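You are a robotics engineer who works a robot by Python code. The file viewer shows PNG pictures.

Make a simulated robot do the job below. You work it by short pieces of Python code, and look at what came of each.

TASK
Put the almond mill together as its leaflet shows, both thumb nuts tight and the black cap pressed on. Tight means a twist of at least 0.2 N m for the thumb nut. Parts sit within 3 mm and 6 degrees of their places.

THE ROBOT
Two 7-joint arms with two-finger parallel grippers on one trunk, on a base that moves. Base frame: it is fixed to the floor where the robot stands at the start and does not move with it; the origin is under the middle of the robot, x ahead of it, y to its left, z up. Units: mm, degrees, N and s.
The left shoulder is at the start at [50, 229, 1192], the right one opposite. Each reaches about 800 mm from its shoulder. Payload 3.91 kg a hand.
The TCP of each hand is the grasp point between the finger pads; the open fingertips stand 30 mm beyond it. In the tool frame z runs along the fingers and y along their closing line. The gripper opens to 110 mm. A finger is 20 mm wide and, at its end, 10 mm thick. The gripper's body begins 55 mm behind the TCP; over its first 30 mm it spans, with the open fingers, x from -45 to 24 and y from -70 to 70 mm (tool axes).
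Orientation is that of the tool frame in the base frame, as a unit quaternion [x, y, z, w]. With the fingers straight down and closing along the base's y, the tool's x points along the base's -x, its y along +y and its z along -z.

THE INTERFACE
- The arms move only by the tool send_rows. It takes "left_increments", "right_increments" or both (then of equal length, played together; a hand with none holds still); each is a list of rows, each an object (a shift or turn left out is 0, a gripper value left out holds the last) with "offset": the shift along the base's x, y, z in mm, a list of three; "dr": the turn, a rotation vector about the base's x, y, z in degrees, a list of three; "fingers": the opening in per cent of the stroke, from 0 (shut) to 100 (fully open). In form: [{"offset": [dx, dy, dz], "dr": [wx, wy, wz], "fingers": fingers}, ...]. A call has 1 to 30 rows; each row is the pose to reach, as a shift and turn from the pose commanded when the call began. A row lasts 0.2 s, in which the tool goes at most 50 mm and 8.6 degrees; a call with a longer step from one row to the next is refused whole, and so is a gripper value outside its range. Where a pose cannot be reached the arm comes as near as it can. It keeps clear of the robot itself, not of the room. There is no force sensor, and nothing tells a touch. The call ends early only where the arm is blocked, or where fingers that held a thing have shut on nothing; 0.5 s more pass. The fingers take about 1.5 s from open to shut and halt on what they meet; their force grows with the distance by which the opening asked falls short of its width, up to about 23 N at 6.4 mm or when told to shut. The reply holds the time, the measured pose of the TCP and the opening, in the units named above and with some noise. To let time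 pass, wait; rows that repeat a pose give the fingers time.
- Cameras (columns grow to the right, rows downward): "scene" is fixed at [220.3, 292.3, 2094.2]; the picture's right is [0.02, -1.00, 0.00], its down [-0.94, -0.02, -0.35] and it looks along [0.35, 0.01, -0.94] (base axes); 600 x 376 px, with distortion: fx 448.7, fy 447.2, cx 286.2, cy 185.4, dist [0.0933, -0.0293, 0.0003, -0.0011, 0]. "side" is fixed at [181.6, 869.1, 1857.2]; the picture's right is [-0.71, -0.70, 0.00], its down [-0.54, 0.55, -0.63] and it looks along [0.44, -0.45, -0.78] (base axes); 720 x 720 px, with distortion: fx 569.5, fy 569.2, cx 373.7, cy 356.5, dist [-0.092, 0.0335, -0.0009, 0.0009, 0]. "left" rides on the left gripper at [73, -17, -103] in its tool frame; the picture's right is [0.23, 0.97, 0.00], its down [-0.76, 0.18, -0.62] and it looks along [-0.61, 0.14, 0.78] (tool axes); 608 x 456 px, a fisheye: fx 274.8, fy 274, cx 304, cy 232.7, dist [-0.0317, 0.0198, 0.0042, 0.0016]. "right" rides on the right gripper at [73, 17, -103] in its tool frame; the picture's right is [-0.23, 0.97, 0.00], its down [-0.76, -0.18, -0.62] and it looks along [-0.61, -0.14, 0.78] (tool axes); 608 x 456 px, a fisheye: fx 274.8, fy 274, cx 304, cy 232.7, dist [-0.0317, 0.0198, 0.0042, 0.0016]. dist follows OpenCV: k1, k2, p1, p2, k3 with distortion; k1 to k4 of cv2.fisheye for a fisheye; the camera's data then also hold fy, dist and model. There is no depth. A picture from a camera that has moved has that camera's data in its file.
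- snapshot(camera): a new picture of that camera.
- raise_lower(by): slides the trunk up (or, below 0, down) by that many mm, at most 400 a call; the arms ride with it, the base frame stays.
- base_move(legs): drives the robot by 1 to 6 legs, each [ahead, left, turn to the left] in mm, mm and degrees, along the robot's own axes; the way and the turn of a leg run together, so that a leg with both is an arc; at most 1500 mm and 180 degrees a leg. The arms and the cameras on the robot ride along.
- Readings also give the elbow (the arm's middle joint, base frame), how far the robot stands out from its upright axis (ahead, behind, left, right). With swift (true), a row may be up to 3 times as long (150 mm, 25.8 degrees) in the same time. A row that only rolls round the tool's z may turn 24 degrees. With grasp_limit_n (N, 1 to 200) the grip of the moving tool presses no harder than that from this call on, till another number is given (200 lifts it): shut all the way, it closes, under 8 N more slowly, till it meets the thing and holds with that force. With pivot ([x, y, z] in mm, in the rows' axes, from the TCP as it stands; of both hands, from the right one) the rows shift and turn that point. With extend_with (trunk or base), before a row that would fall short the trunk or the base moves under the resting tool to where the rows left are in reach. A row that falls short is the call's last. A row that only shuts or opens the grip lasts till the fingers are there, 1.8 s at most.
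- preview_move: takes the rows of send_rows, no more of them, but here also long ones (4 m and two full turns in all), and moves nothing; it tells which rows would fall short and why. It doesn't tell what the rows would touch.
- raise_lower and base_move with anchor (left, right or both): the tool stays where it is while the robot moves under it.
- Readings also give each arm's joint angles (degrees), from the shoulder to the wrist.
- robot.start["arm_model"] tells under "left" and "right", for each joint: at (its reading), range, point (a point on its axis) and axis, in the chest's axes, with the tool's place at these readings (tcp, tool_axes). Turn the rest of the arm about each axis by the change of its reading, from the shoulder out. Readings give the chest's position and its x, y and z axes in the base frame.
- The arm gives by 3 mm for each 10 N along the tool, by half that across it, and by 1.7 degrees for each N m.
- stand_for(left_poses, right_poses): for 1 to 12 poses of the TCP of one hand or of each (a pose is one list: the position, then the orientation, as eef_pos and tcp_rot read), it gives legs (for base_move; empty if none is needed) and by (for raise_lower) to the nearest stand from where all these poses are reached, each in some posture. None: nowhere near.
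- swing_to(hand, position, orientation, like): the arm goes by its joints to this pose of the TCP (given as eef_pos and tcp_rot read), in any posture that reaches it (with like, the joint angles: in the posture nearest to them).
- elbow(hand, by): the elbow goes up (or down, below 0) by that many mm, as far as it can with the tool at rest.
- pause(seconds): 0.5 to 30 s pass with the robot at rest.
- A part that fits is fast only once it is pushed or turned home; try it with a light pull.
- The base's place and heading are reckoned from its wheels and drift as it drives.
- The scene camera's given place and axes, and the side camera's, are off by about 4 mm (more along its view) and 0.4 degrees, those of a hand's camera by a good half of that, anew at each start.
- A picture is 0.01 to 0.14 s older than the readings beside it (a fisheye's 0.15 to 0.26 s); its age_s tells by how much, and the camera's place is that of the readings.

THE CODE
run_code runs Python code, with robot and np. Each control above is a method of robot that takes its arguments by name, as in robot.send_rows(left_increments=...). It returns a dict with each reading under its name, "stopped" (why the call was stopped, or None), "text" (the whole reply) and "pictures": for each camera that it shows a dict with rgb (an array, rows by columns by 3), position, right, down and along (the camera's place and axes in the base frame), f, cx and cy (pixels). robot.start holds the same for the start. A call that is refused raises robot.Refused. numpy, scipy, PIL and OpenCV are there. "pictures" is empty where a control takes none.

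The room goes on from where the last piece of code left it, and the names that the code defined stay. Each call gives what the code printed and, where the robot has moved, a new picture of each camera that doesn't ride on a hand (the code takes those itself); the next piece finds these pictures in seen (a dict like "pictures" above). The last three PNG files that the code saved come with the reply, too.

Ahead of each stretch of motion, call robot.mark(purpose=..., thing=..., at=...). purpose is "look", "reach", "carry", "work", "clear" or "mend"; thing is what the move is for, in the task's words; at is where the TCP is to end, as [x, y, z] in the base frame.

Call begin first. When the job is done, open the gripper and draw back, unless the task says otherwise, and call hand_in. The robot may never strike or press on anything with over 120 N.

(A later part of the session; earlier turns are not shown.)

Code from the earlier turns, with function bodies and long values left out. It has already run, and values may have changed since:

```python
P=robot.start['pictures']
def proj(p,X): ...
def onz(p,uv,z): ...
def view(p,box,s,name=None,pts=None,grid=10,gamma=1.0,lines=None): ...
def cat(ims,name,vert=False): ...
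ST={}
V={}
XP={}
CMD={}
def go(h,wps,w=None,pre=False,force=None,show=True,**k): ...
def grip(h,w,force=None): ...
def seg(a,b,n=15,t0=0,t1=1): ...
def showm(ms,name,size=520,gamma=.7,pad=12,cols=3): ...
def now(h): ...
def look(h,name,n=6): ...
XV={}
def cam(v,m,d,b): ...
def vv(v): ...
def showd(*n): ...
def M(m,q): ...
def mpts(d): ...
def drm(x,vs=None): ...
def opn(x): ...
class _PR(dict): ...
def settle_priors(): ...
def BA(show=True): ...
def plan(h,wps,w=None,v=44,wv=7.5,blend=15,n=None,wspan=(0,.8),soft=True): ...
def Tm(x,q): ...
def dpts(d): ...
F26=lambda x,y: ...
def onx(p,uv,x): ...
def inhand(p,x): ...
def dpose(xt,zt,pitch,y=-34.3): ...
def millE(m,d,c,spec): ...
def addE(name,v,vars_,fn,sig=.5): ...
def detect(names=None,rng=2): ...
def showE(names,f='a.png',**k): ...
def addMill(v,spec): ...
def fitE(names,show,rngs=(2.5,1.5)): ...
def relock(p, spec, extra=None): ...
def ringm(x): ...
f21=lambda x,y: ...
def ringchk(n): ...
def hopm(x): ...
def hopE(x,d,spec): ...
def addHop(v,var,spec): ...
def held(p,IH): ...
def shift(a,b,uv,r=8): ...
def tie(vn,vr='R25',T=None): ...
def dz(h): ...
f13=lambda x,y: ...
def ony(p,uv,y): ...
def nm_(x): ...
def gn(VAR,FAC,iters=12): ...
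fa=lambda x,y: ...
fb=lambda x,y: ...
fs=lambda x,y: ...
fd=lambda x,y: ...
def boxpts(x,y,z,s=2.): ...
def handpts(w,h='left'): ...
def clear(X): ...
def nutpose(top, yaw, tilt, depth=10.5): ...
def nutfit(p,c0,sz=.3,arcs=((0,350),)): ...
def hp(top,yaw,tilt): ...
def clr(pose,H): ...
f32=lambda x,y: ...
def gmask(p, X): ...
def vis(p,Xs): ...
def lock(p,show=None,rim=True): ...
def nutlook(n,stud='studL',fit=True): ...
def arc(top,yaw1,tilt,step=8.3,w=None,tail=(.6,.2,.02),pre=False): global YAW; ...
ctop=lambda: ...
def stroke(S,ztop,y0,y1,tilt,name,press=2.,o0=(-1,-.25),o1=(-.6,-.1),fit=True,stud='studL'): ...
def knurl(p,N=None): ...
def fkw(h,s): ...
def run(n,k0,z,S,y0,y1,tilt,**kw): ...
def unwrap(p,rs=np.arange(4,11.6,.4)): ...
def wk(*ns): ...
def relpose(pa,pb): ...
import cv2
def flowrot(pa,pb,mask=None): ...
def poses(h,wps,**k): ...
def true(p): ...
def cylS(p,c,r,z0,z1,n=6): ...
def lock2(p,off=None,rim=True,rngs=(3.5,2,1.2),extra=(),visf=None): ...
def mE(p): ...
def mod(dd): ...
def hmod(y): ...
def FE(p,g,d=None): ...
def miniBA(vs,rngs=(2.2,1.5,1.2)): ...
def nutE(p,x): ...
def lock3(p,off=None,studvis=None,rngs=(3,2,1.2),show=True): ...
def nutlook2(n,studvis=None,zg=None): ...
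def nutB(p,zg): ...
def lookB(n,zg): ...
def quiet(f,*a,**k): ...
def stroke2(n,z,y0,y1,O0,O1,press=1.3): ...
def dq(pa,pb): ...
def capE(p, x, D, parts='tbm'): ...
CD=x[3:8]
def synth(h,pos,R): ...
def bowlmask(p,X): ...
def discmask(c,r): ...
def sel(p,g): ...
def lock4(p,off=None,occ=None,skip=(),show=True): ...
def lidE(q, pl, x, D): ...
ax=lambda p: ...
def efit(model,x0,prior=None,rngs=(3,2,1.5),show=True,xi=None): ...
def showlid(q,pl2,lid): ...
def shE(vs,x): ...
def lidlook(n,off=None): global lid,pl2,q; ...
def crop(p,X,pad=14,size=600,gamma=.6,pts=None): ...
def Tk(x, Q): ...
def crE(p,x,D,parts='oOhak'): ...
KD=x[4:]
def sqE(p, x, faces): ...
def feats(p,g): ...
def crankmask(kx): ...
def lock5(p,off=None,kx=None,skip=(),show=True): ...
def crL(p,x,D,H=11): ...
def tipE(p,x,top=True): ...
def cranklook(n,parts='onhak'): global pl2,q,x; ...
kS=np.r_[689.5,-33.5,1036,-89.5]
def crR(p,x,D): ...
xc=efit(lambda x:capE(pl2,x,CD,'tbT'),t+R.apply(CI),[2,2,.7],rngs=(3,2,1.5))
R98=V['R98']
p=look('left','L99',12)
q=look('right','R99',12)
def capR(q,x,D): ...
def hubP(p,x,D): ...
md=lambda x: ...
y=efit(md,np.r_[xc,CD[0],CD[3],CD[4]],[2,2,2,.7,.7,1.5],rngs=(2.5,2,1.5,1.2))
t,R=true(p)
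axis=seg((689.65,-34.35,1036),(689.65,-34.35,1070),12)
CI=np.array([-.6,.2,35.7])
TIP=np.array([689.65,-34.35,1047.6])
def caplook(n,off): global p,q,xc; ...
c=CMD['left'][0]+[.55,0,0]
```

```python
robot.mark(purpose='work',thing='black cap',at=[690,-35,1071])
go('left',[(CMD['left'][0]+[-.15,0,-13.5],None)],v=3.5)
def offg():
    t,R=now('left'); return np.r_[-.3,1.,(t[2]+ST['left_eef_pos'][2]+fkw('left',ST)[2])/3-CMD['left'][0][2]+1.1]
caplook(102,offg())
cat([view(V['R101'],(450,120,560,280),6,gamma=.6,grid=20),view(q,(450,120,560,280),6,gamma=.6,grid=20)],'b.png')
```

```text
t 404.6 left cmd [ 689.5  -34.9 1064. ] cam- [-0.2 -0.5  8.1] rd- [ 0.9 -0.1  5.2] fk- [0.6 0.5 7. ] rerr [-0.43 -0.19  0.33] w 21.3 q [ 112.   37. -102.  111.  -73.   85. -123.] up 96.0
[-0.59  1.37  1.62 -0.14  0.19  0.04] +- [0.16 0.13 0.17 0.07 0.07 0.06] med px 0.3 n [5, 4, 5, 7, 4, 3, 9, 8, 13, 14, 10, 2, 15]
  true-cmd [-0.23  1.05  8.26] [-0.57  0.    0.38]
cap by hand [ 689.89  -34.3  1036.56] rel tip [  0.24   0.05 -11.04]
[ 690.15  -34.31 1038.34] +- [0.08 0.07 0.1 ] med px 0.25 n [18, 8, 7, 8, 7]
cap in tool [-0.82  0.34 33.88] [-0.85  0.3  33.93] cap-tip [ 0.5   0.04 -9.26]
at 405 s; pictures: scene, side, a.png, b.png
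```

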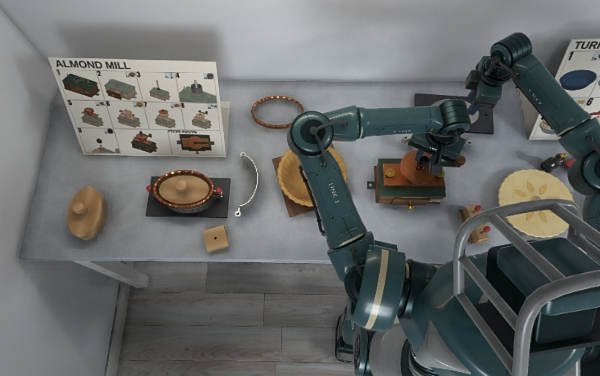

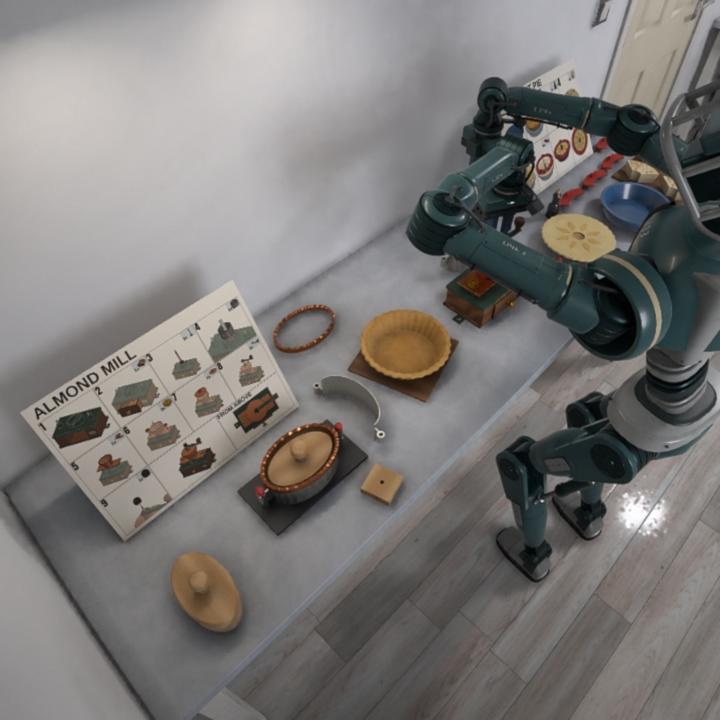

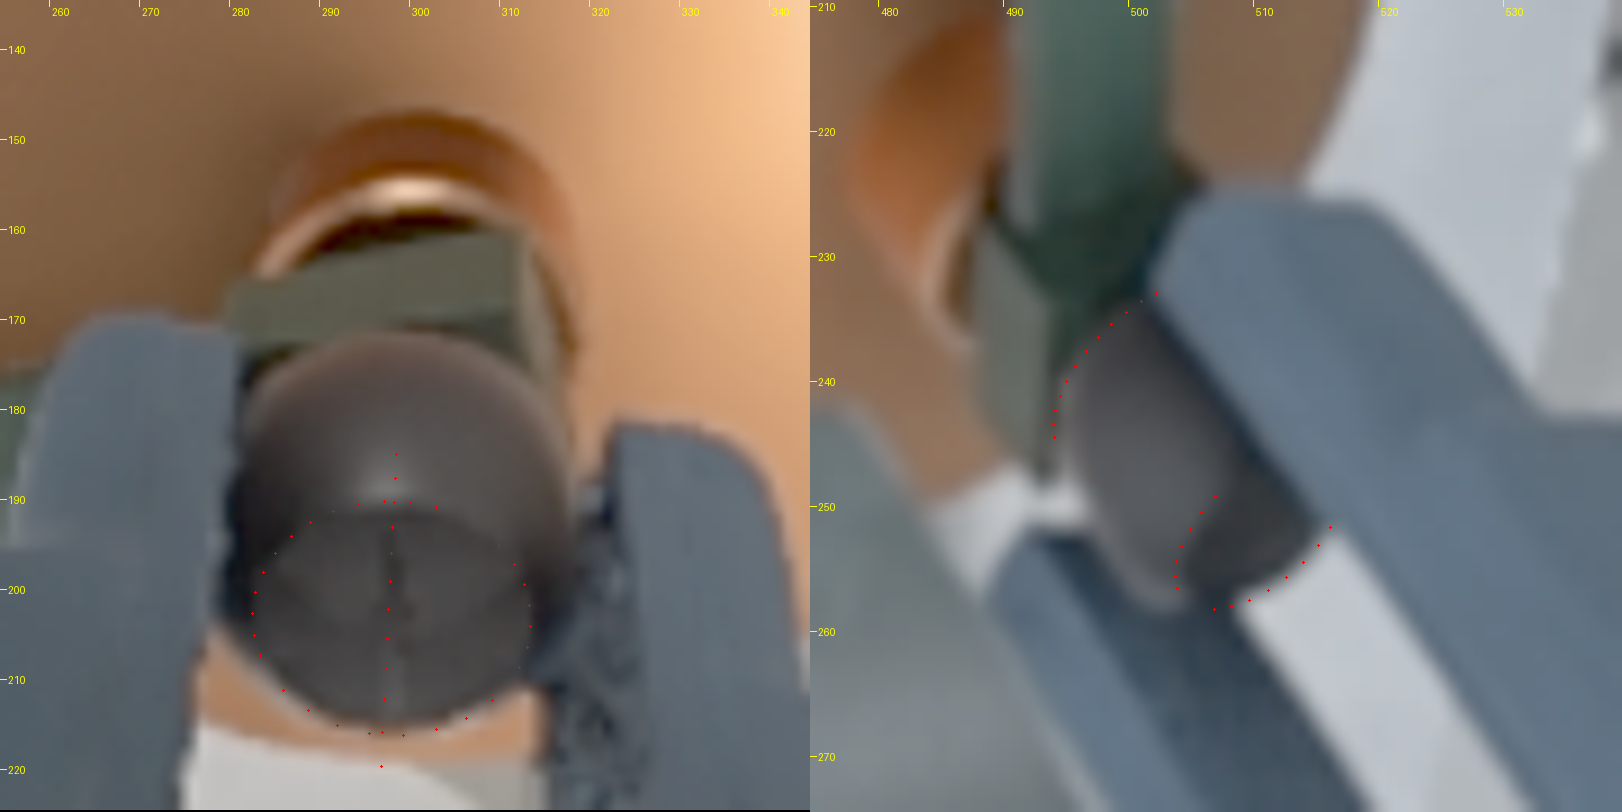

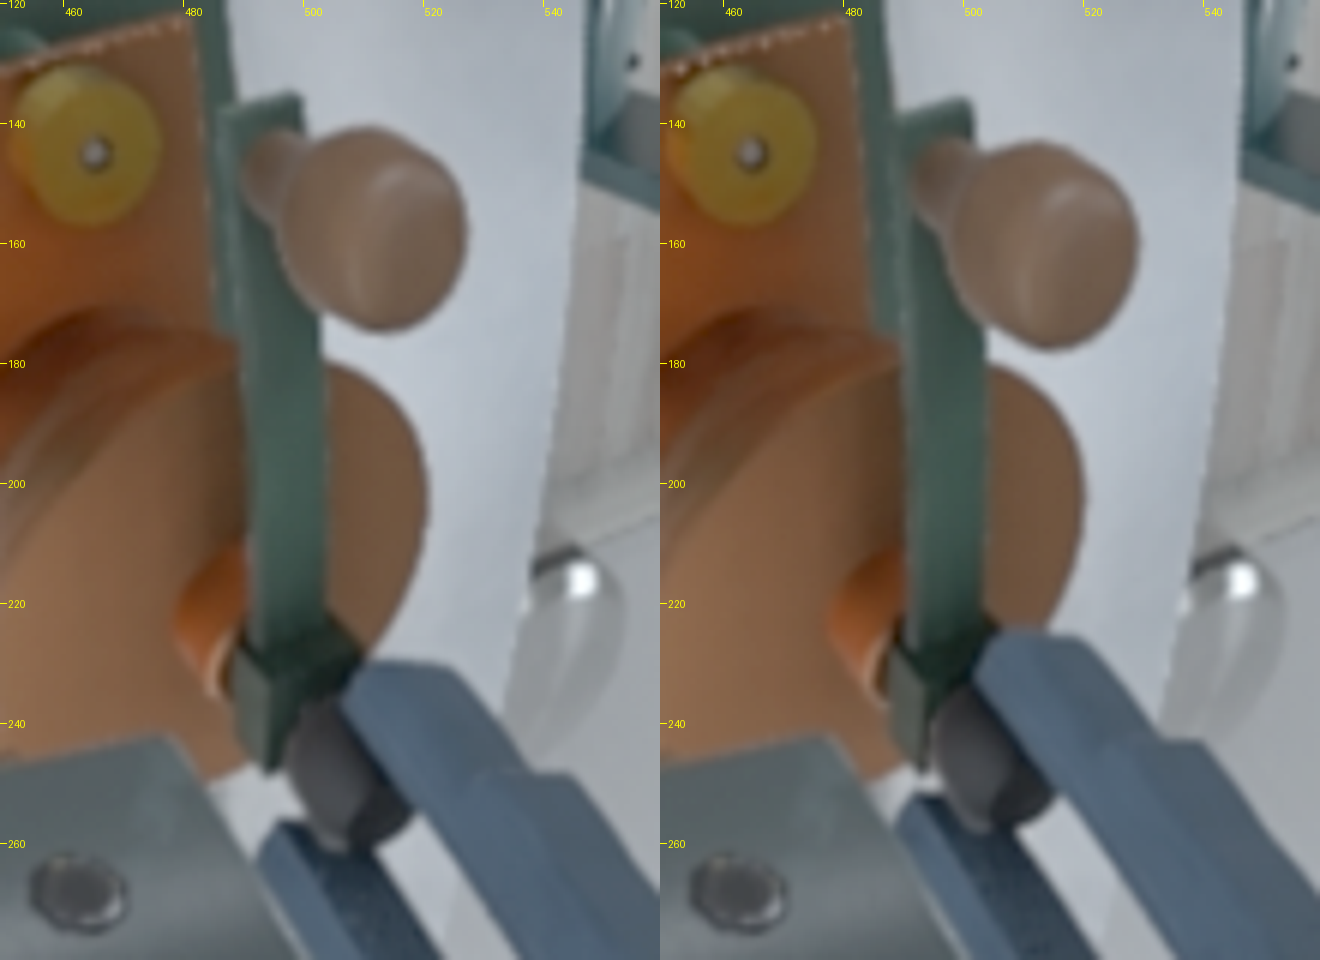

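```python
go('left',[(CMD['left'][0]+[0,0,9.2],None)],v=3.5)
caplook(103,offg())
cat([view(V[n],(450,120,560,280),5.4,gamma=.6,grid=20) for n in('R101','R102','R103')],'b.png')
def trk(a,b,uv,w=13):
    ga,gb=[cv2.cvtColor(np.clip((V[n]['rgb']/255.)**.6*255,0,255).astype(np.uint8),cv2.COLOR_RGB2GRAY) for n in(a,b)]; u=np.float32(uv)[:,None]
    v,s,e=cv2.calcOpticalFlowPyrLK(ga,gb,u,None,winSize=(w,w),maxLevel=1,criteria=(3,60,.001)); return (v-u)[:,0].round(2).tolist()
for n in('R102','R103'): print(n,'nut, lid hub, arm end, knob',trk('R101',n,[(465,145),(481,215),(498,136),(521,168)]),'hub corner',trk('R101',n,[(492,231)],7))
print(proj(q,np.array([[689.6,-34,1037],[689.6,-34,1036],[689.6,-130,1022],[689.6,-130,1021]])))
```

```text
t 406.1 left cmd [ 689.5  -34.9 1073.2] cam- [-0.1 -0.4  0.1] rd- [ 0.8 -0.5  0.3] fk- [ 1.2 -0.3 -1.8] rerr [-0.39  0.26  0.38] w 21.3 q [ 113.   37. -103.  111.  -72.   84. -123.] up 96.0
[-0.25  1.66  0.11 -0.13  0.16 -0.09] +- [0.15 0.14 0.17 0.07 0.07 0.06] med px 0.3 n [5, 4, 5, 7, 4, 3, 9, 8, 14, 14, 12, 1, 15]
  true-cmd [0.1  1.2  0.31] [-0.52  0.43  0.29]
cap by hand [ 689.96  -34.11 1037.81] rel tip [ 0.31  0.24 -9.79]
[ 690.15  -34.12 1039.89] +- [0.08 0.07 0.11] med px 0.25 n [18, 8, 10, 6, 5]
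cap in tool [-0.7   0.27 33.48] [-0.77  0.26 33.62] cap-tip [ 0.5   0.23 -7.71]
R102 nut, lid hub, arm end, knob [[-0.6299999952316284, -0.029999999329447746], [-0.17000000178813934, -0.6200000047683716], [1.6299999952316284, 1.2400000095367432], [1.5800000429153442, 2.759999990463257]] hub corner [[-0.75, 0.41999998688697815]]
R103 nut, lid hub, arm end, knob [[0.17000000178813934, -0.12999999523162842], [0.8700000047683716, -1.1799999475479126], [3.869999885559082, 1.809999942779541], [4.110000133514404, 3.3299999237060547]] hub corner [[0.800000011920929, 0.33000001311302185]]
[[501.896 239.093]
 [501.406 238.419]
 [496.761 140.648]
 [496.074 140.176]]
at 406 s; pictures: scene, side, a.png, b.png
```

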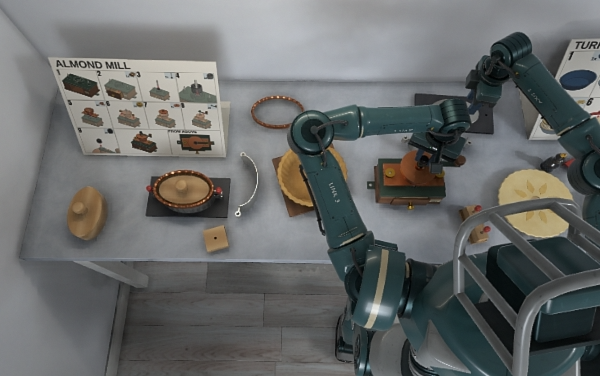

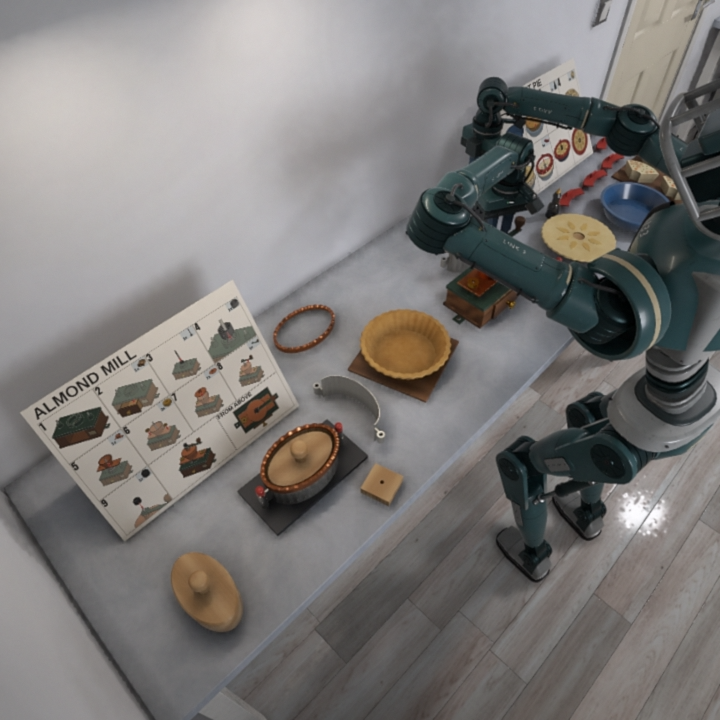

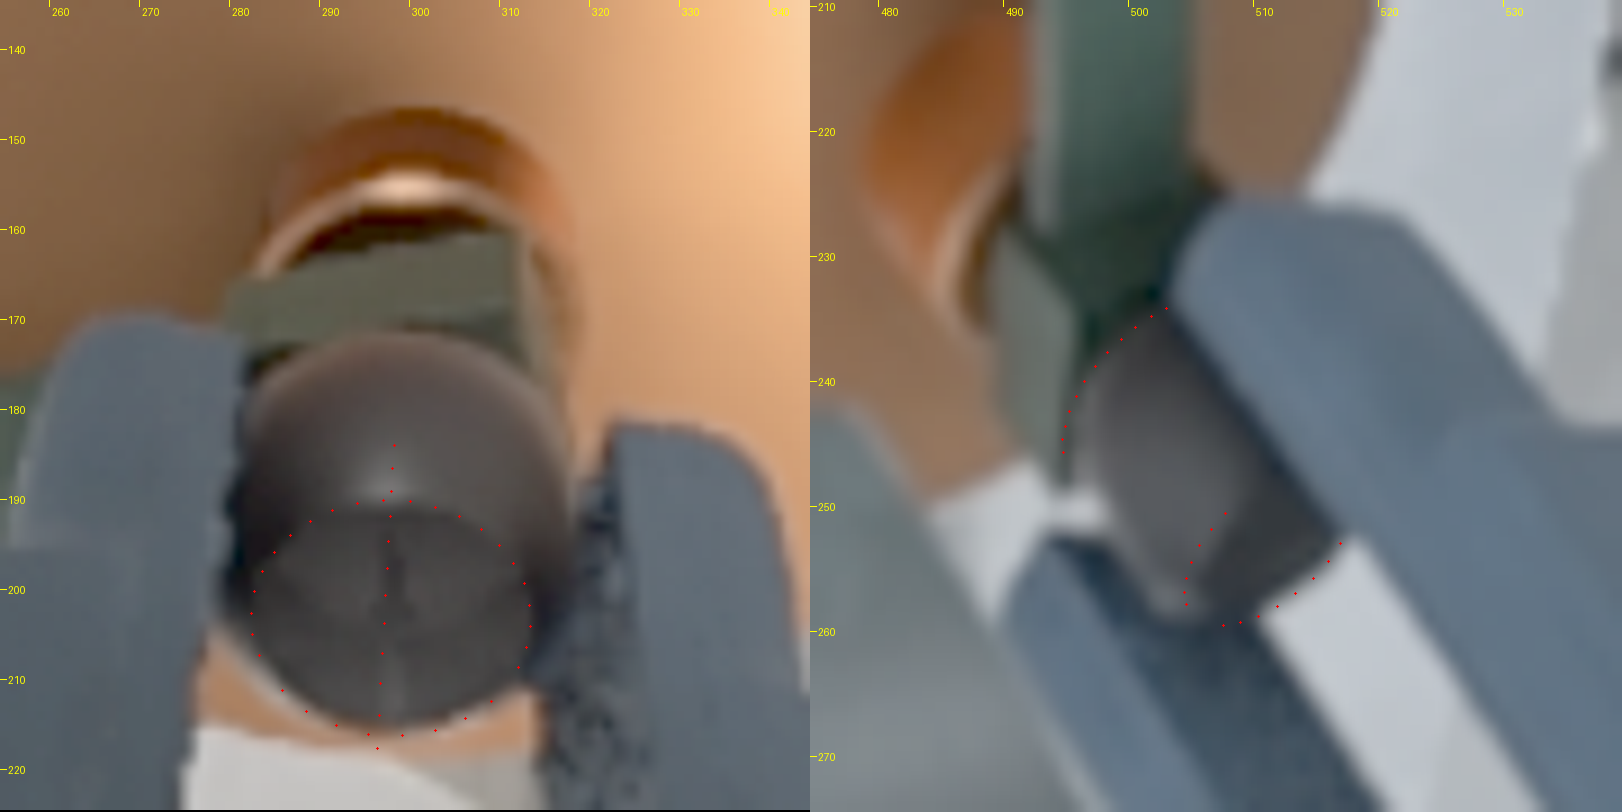

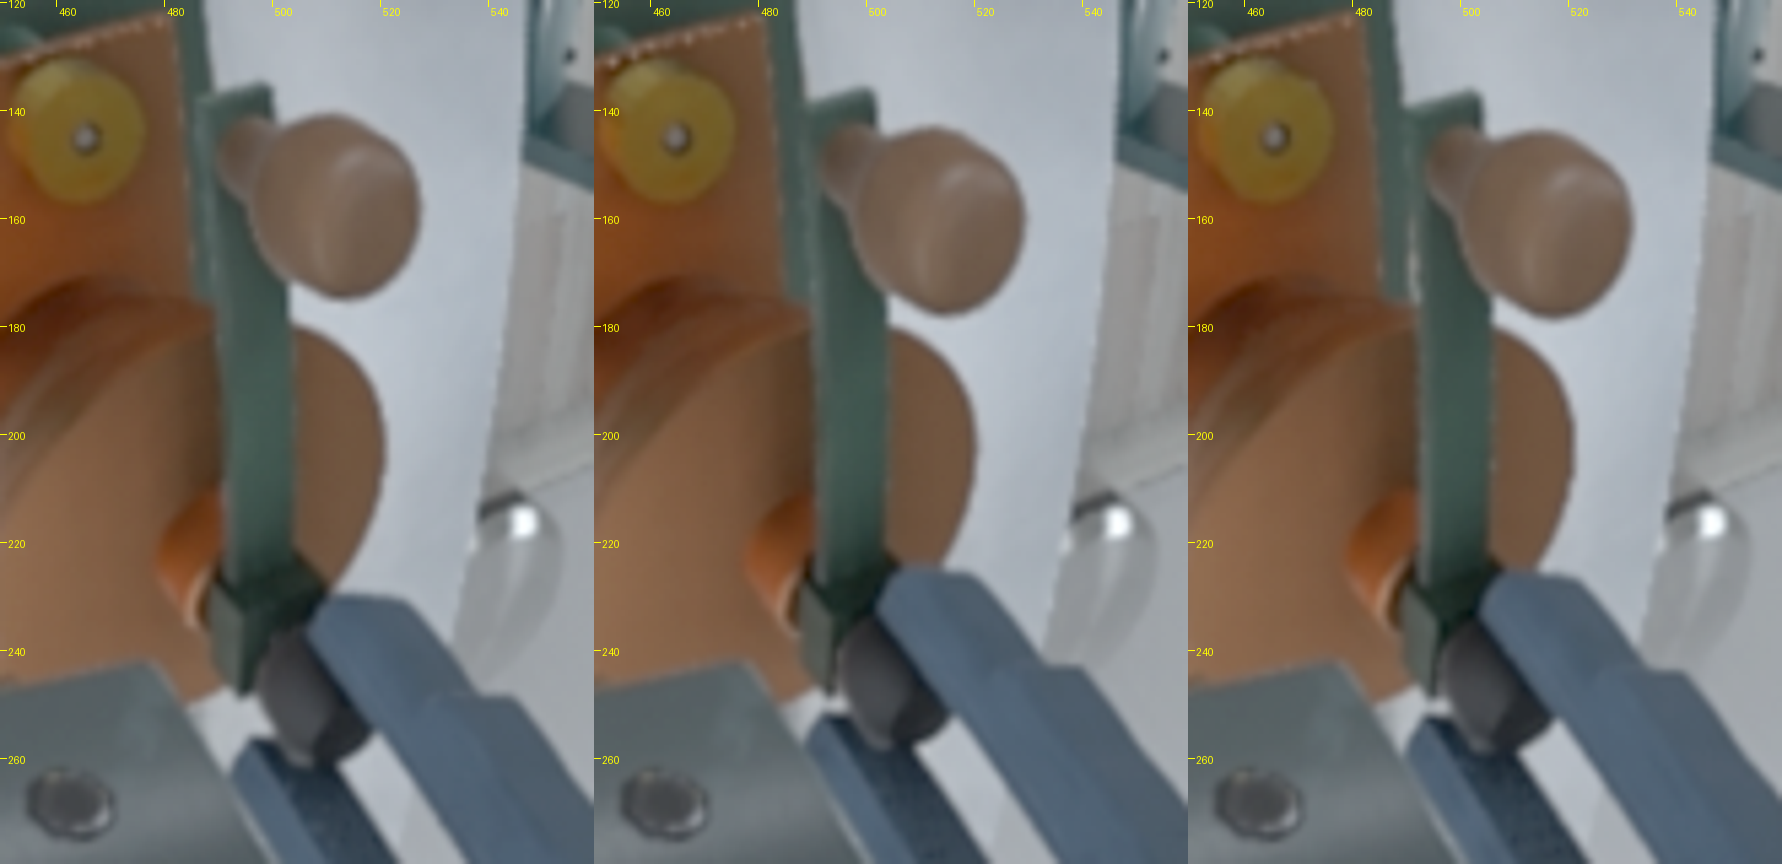

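```python
go('left',[(CMD['left'][0]+[0,0,-3.2],None)],v=3.5,soft=False)
robot.mark(purpose='clear',thing='black cap',at=[690,165,1100])
grip('left',45)
p=look('left','L104',12); q=look('right','R104',12)
for n in('R102','R103','R104'): print(n,np.array(trk('R101',n,[(465,145),(498,136),(521,168)])).round(2).tolist())
cat([view(p,(240,120,360,240),7,gamma=.6),view(q,(450,120,560,280),5.3,gamma=.6,grid=20)],'a.png')
```

```text
t 407.0 left cmd [ 689.5  -34.9 1070. ] cam- [ 0.5 -1.2  2.5] rd- [1.9 0.2 0.6] fk- [ 0.9 -0.2 -0.2] rerr [-0.34  0.19  0.36] w 21.3 q [ 113.   37. -103.  111.  -73.   84. -123.] up 96.0
t 407.8 left cmd [ 689.5  -34.9 1070. ] cam- [-0.9 -0.6  1.2] rd- [ 0.5 -0.2 -0.8] fk- [ 1.1 -0.4 -1. ] rerr [-0.33  0.18  0.17] w 44.7 q [ 113.   37. -103.  111.  -73.   84. -123.] up 96.0
R102 [[-0.63, -0.03], [1.63, 1.24], [1.58, 2.76]]
R103 [[0.17, -0.13], [3.87, 1.81], [4.11, 3.33]]
R104 [[0.15, 0.03], [2.76, 1.08], [2.89, 2.23]]
at 408 s; pictures: scene, side, a.png
```

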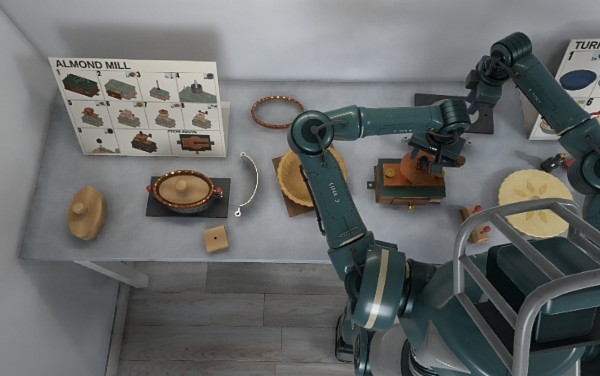

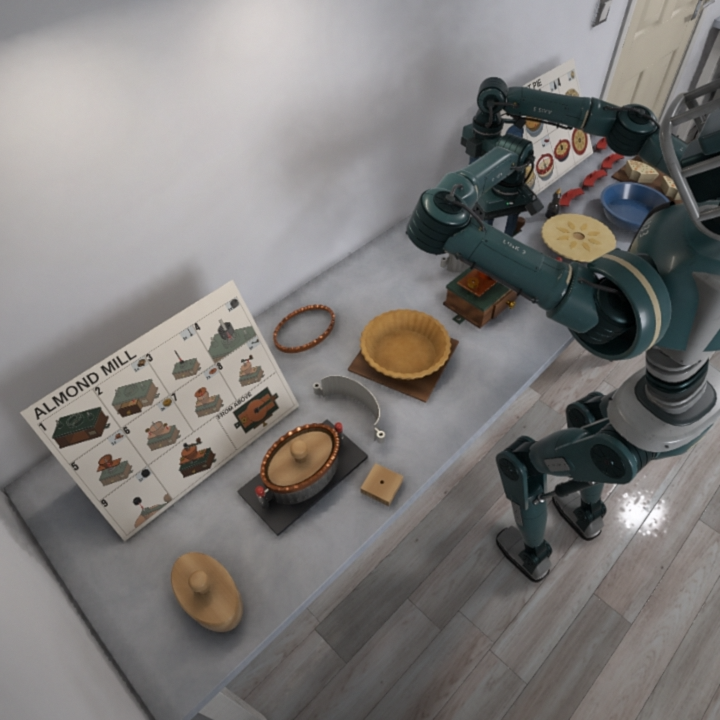

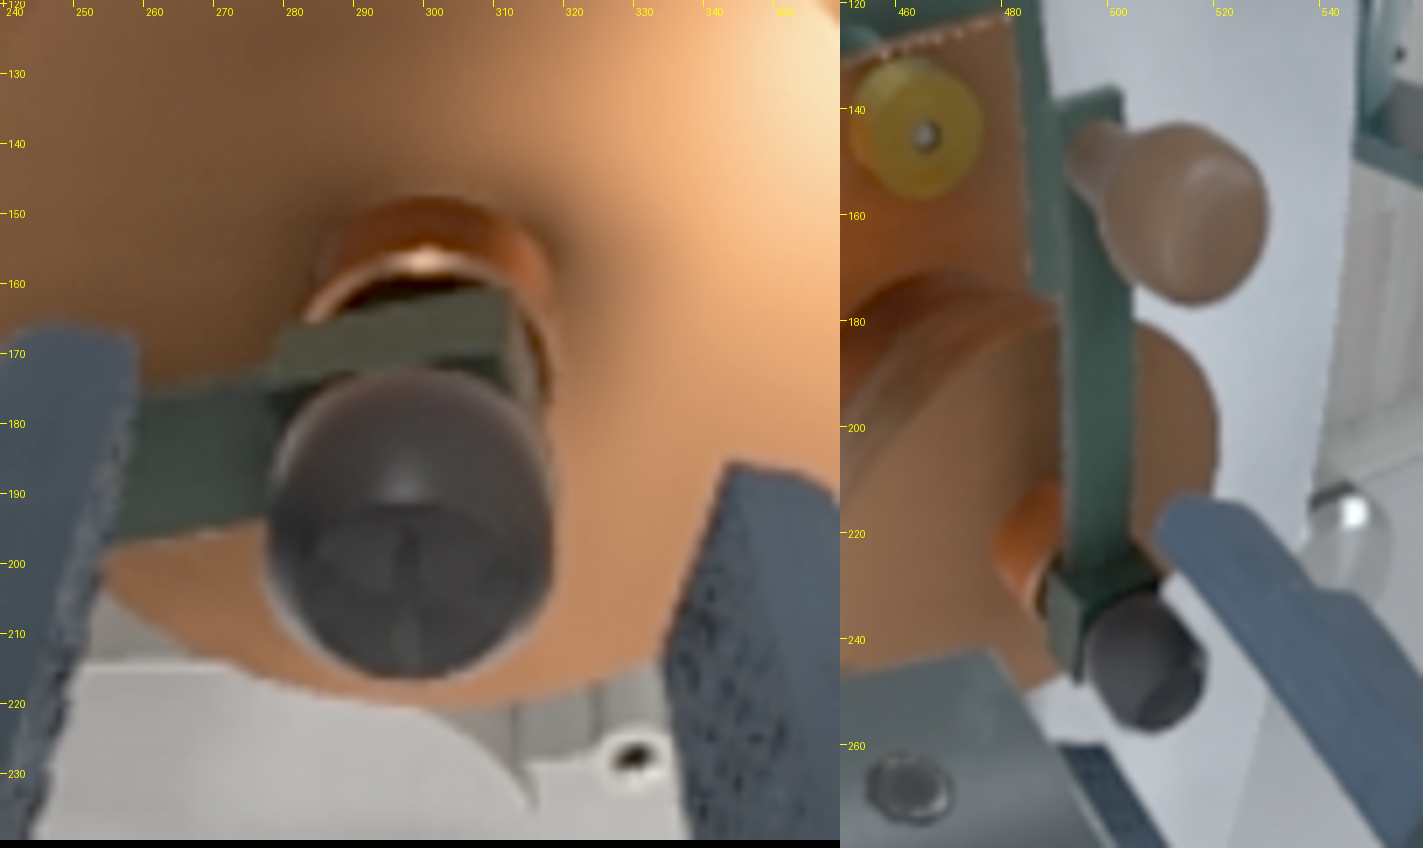

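```python
robot.mark(purpose='clear',thing='black cap',at=[700,160,1090])
go('left',[(CMD['left'][0]+[0,0,45],None),((700,160,1090),None)],v=36,blend=8)
p=look('left','L105',16); q=look('right','R105',16); sc=look('scene','C105',8); sd_=look('side','S105',8)
lock5(p,off=np.array([-.8,1.2,.5]),kx=kS); lock5(q,off=R98['off'],kx=kS); p4=lock5(V['L104'],off=np.array([-.2,1,1.3]),kx=kS,skip=('mR','mL'))
cat([view(p,(20,70,250,300),3.7,gamma=.7,grid=20),view(q,(360,60,590,290),3.7,gamma=.7,grid=20)],'a.png')
def armL(p,x,D): return [(p,Tk(x,X)) for X in(seg((34,-D[2],-11),(72,-D[2],-11),10),seg((55,D[2],D[3]),(72,D[2],D[3]),5))]
md=lambda x:crR(q,x,KD)[4:]+[(q,Tk(x,seg((KD[0],KD[0],-11),(-KD[0],KD[0],-11),8,.1,.9)))]+crL(p,x,KD,11)[1:]+armL(p,x,KD)+hubP(p4,x,KD)[1:2]+[(p4,Tk(x,X)) for X in(seg((52,-KD[2],-11),(80,-KD[2],-11),10),seg((52,KD[2],KD[3]),(72,KD[2],KD[3]),8))]
kE=efit(md,[689.8,-34.6,1036.2,-90.5,3.5,0],[1,1,1,2,3,1],rngs=(3,2,1.5,1.2))
showm(md(kE),'b.png',600)
print([k for k in XV],XP['dr knob'],XP['dr FLtop'],XP['dr FRtop'])
```

```text
t 410.1 left cmd [ 700.  160. 1090.] cam- [-0.5  0.2  2.1] rd- [-0.7  0.6 -1.2] fk- [ 0.2  0.3 -1.2] rerr [-0.4  0.2  0.4] w 44.7 q [ 118.   72. -104.  118.  -76.   97. -148.] up 96.0
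[-1.06 -0.08  0.2  -0.05 -0.    0.1 ] +- [0.32 0.25 0.36 0.09 0.08 0.08] med px 0.16 n [4, 4, 14, 15, 11, 21, 25, 24, 20, 13]
  true-cmd [-1.65  0.32  0.64] [-0.46  0.2   0.51]
[ 0.9  -1.71  0.56  0.11 -0.03  0.12] +- [0.31 0.34 0.38 0.09 0.09 0.07] med px 0.19 n [5, 3, 4, 20, 16, 21, 25, 29, 24, 20, 9]
  true-cmd [-0.22 -2.52  0.83] [0.34 0.08 0.18]
[ 0.37  1.49  0.78 -0.14  0.21  0.08] +- [0.15 0.14 0.16 0.07 0.07 0.06] med px 0.27 n [5, 3, 5, 7, 4, 3, 9, 8, 15, 14, 8, 9, 13]
  true-cmd [0.16 1.11 0.97] [-0.47  0.4   0.26]
[ 689.83  -34.28 1035.97  -90.      4.03   -1.34] +- [0.12 0.31 0.21 0.14 0.28 0.74] med px 0.2 n [12, 12, 5, 8, 6, 4, 5, 4, 7, 10, 4]
['mill', 'milld', 'dd', 'dA', 'dB', 'dC', 'dD', 'dE', 'mc', 'coneA', 'coneB', 'coneR', 'coneC', 'hopA', 'hopd', 'hopB', 'hopC', 'nutd', 'hopD'] [779.144  44.152 884.107] [796.564  94.821 902.145] [796.34   -5.528 902.825]
at 410 s; pictures: scene, side, a.png, b.png
```

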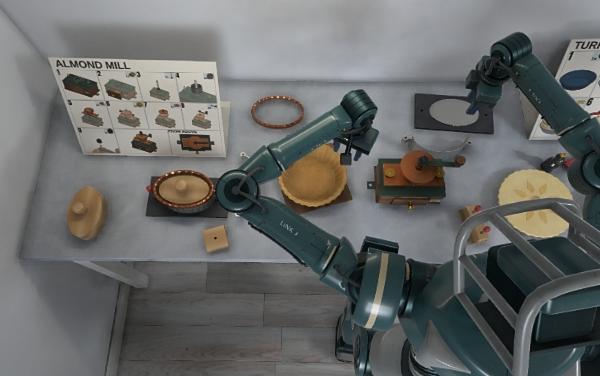

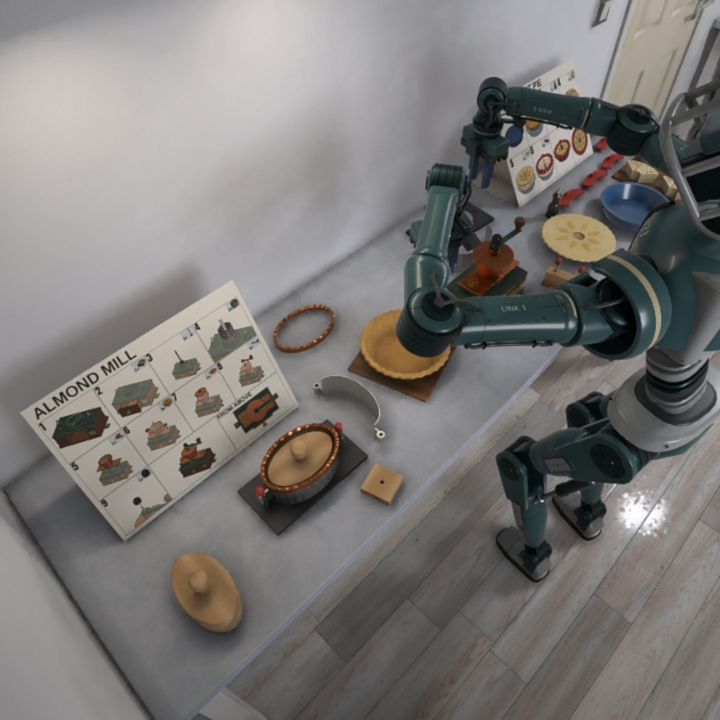

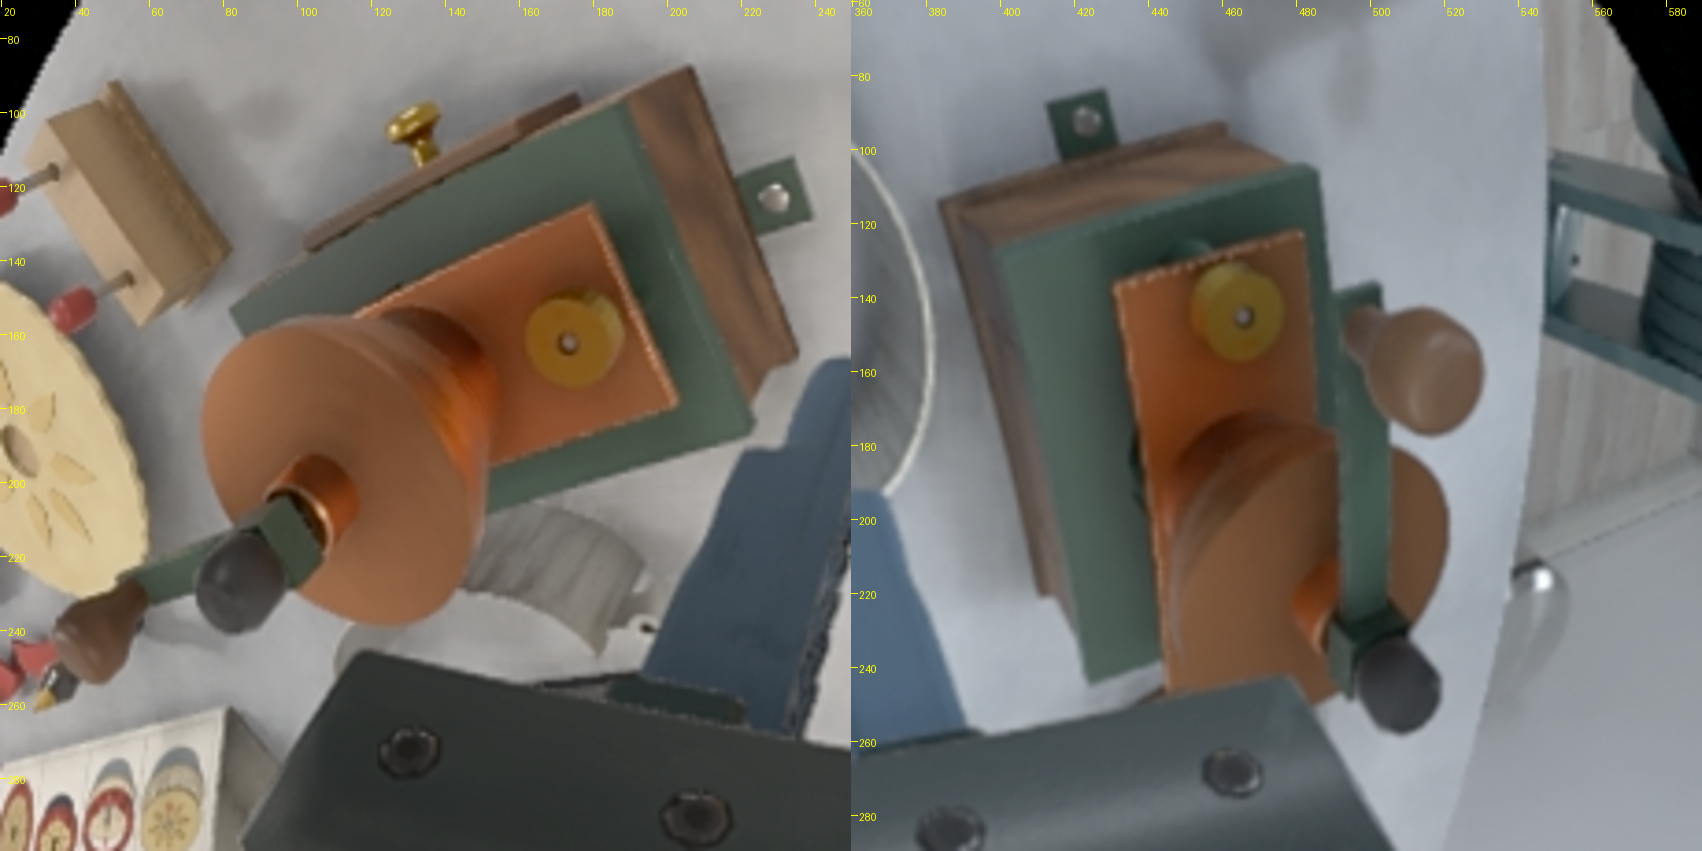

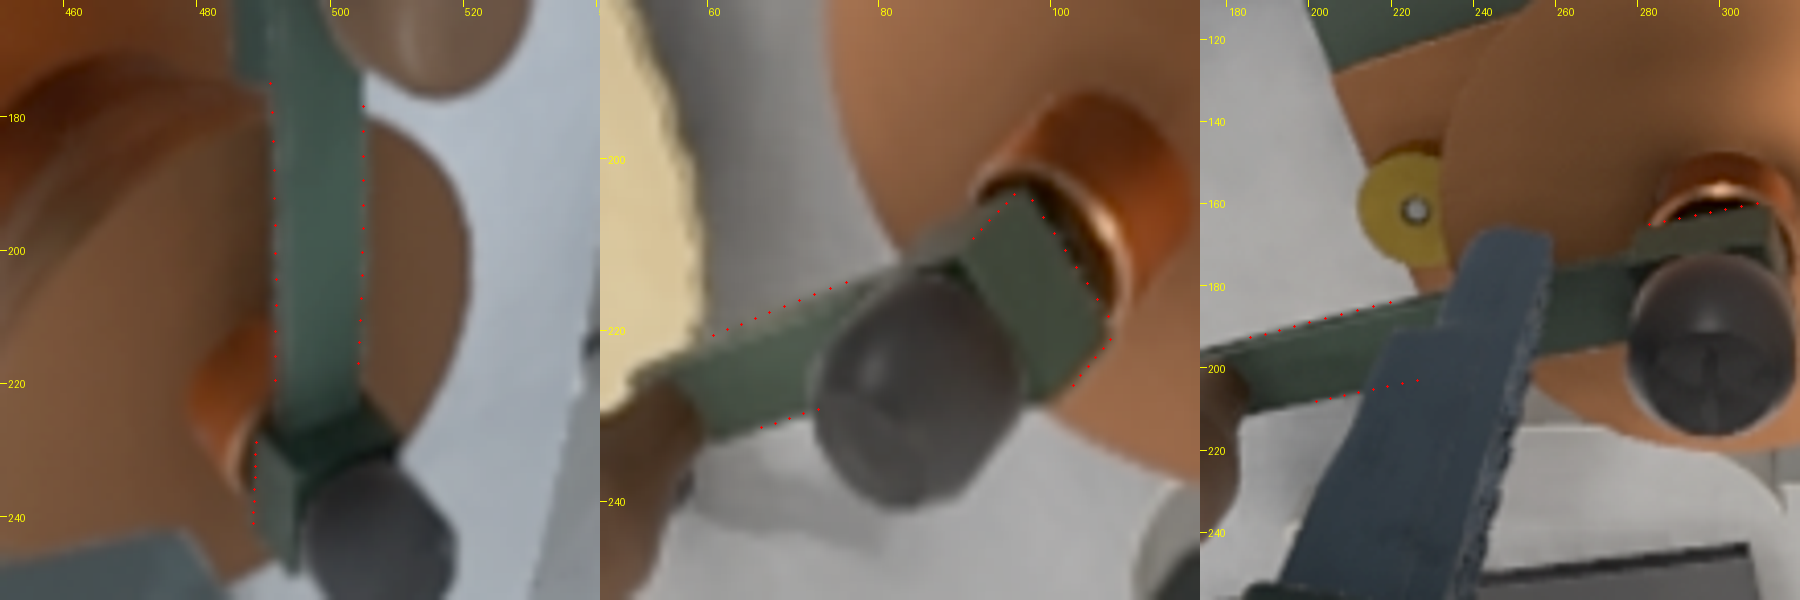

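```python
cat([view(V['L78'],(345,20,485,160),6,gamma=.55),view(V['L104'],(220,35,360,175),6,gamma=.55)],'a.png')
first=lambda h:P[h]
cat([cat([view(P['scene'],(0,30,600,280),1.5,grid=0),view(sc,(0,30,600,280),1.5,grid=0)],None),cat([view(P['side'],(150,130,700,650),1.63,grid=0),view(sd_,(150,130,700,650),1.63,grid=0)],None)],'b.png',True)
print(XV['dE'],XV['dd'])
p4=V['L104']
for v in np.arange(56,76,1.): print(v,p4['rgb'][int(v),310].round().tolist(),onz(p4,(310,v),911).round(1).tolist())
```

```text
[531.789 -35.229 888.726  -0.029  10.413   0.211] [ 6.094 49.18  44.76  -1.649 44.472 94.899 40.532  2.44  97.517]
56.0 [87, 85, 85] [623.1, -10.1, 911.0]
57.0 [86, 82, 80] [624.0, -10.3, 911.0]
58.0 [96, 85, 79] [625.0, -10.5, 911.0]
59.0 [112, 92, 81] [625.9, -10.8, 911.0]
60.0 [121, 96, 80] [626.9, -11.0, 911.0]
61.0 [102, 74, 56] [627.8, -11.2, 911.0]
62.0 [86, 58, 40] [628.8, -11.5, 911.0]
63.0 [83, 56, 38] [629.7, -11.7, 911.0]
64.0 [81, 56, 38] [630.7, -11.9, 911.0]
65.0 [79, 56, 40] [631.6, -12.1, 911.0]
66.0 [69, 50, 35] [632.6, -12.4, 911.0]
67.0 [40, 25, 13] [633.6, -12.6, 911.0]
68.0 [37, 29, 19] [634.5, -12.8, 911.0]
69.0 [58, 57, 46] [635.5, -13.1, 911.0]
70.0 [59, 64, 53] [636.4, -13.3, 911.0]
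71.0 [54, 61, 49] [637.4, -13.5, 911.0]
72.0 [54, 61, 49] [638.3, -13.7, 911.0]
73.0 [54, 61, 49] [639.3, -14.0, 911.0]
74.0 [54, 60, 48] [640.2, -14.2, 911.0]
75.0 [53, 59, 48] [641.2, -14.4, 911.0]
at 410 s; pictures: a.png, b.png
```

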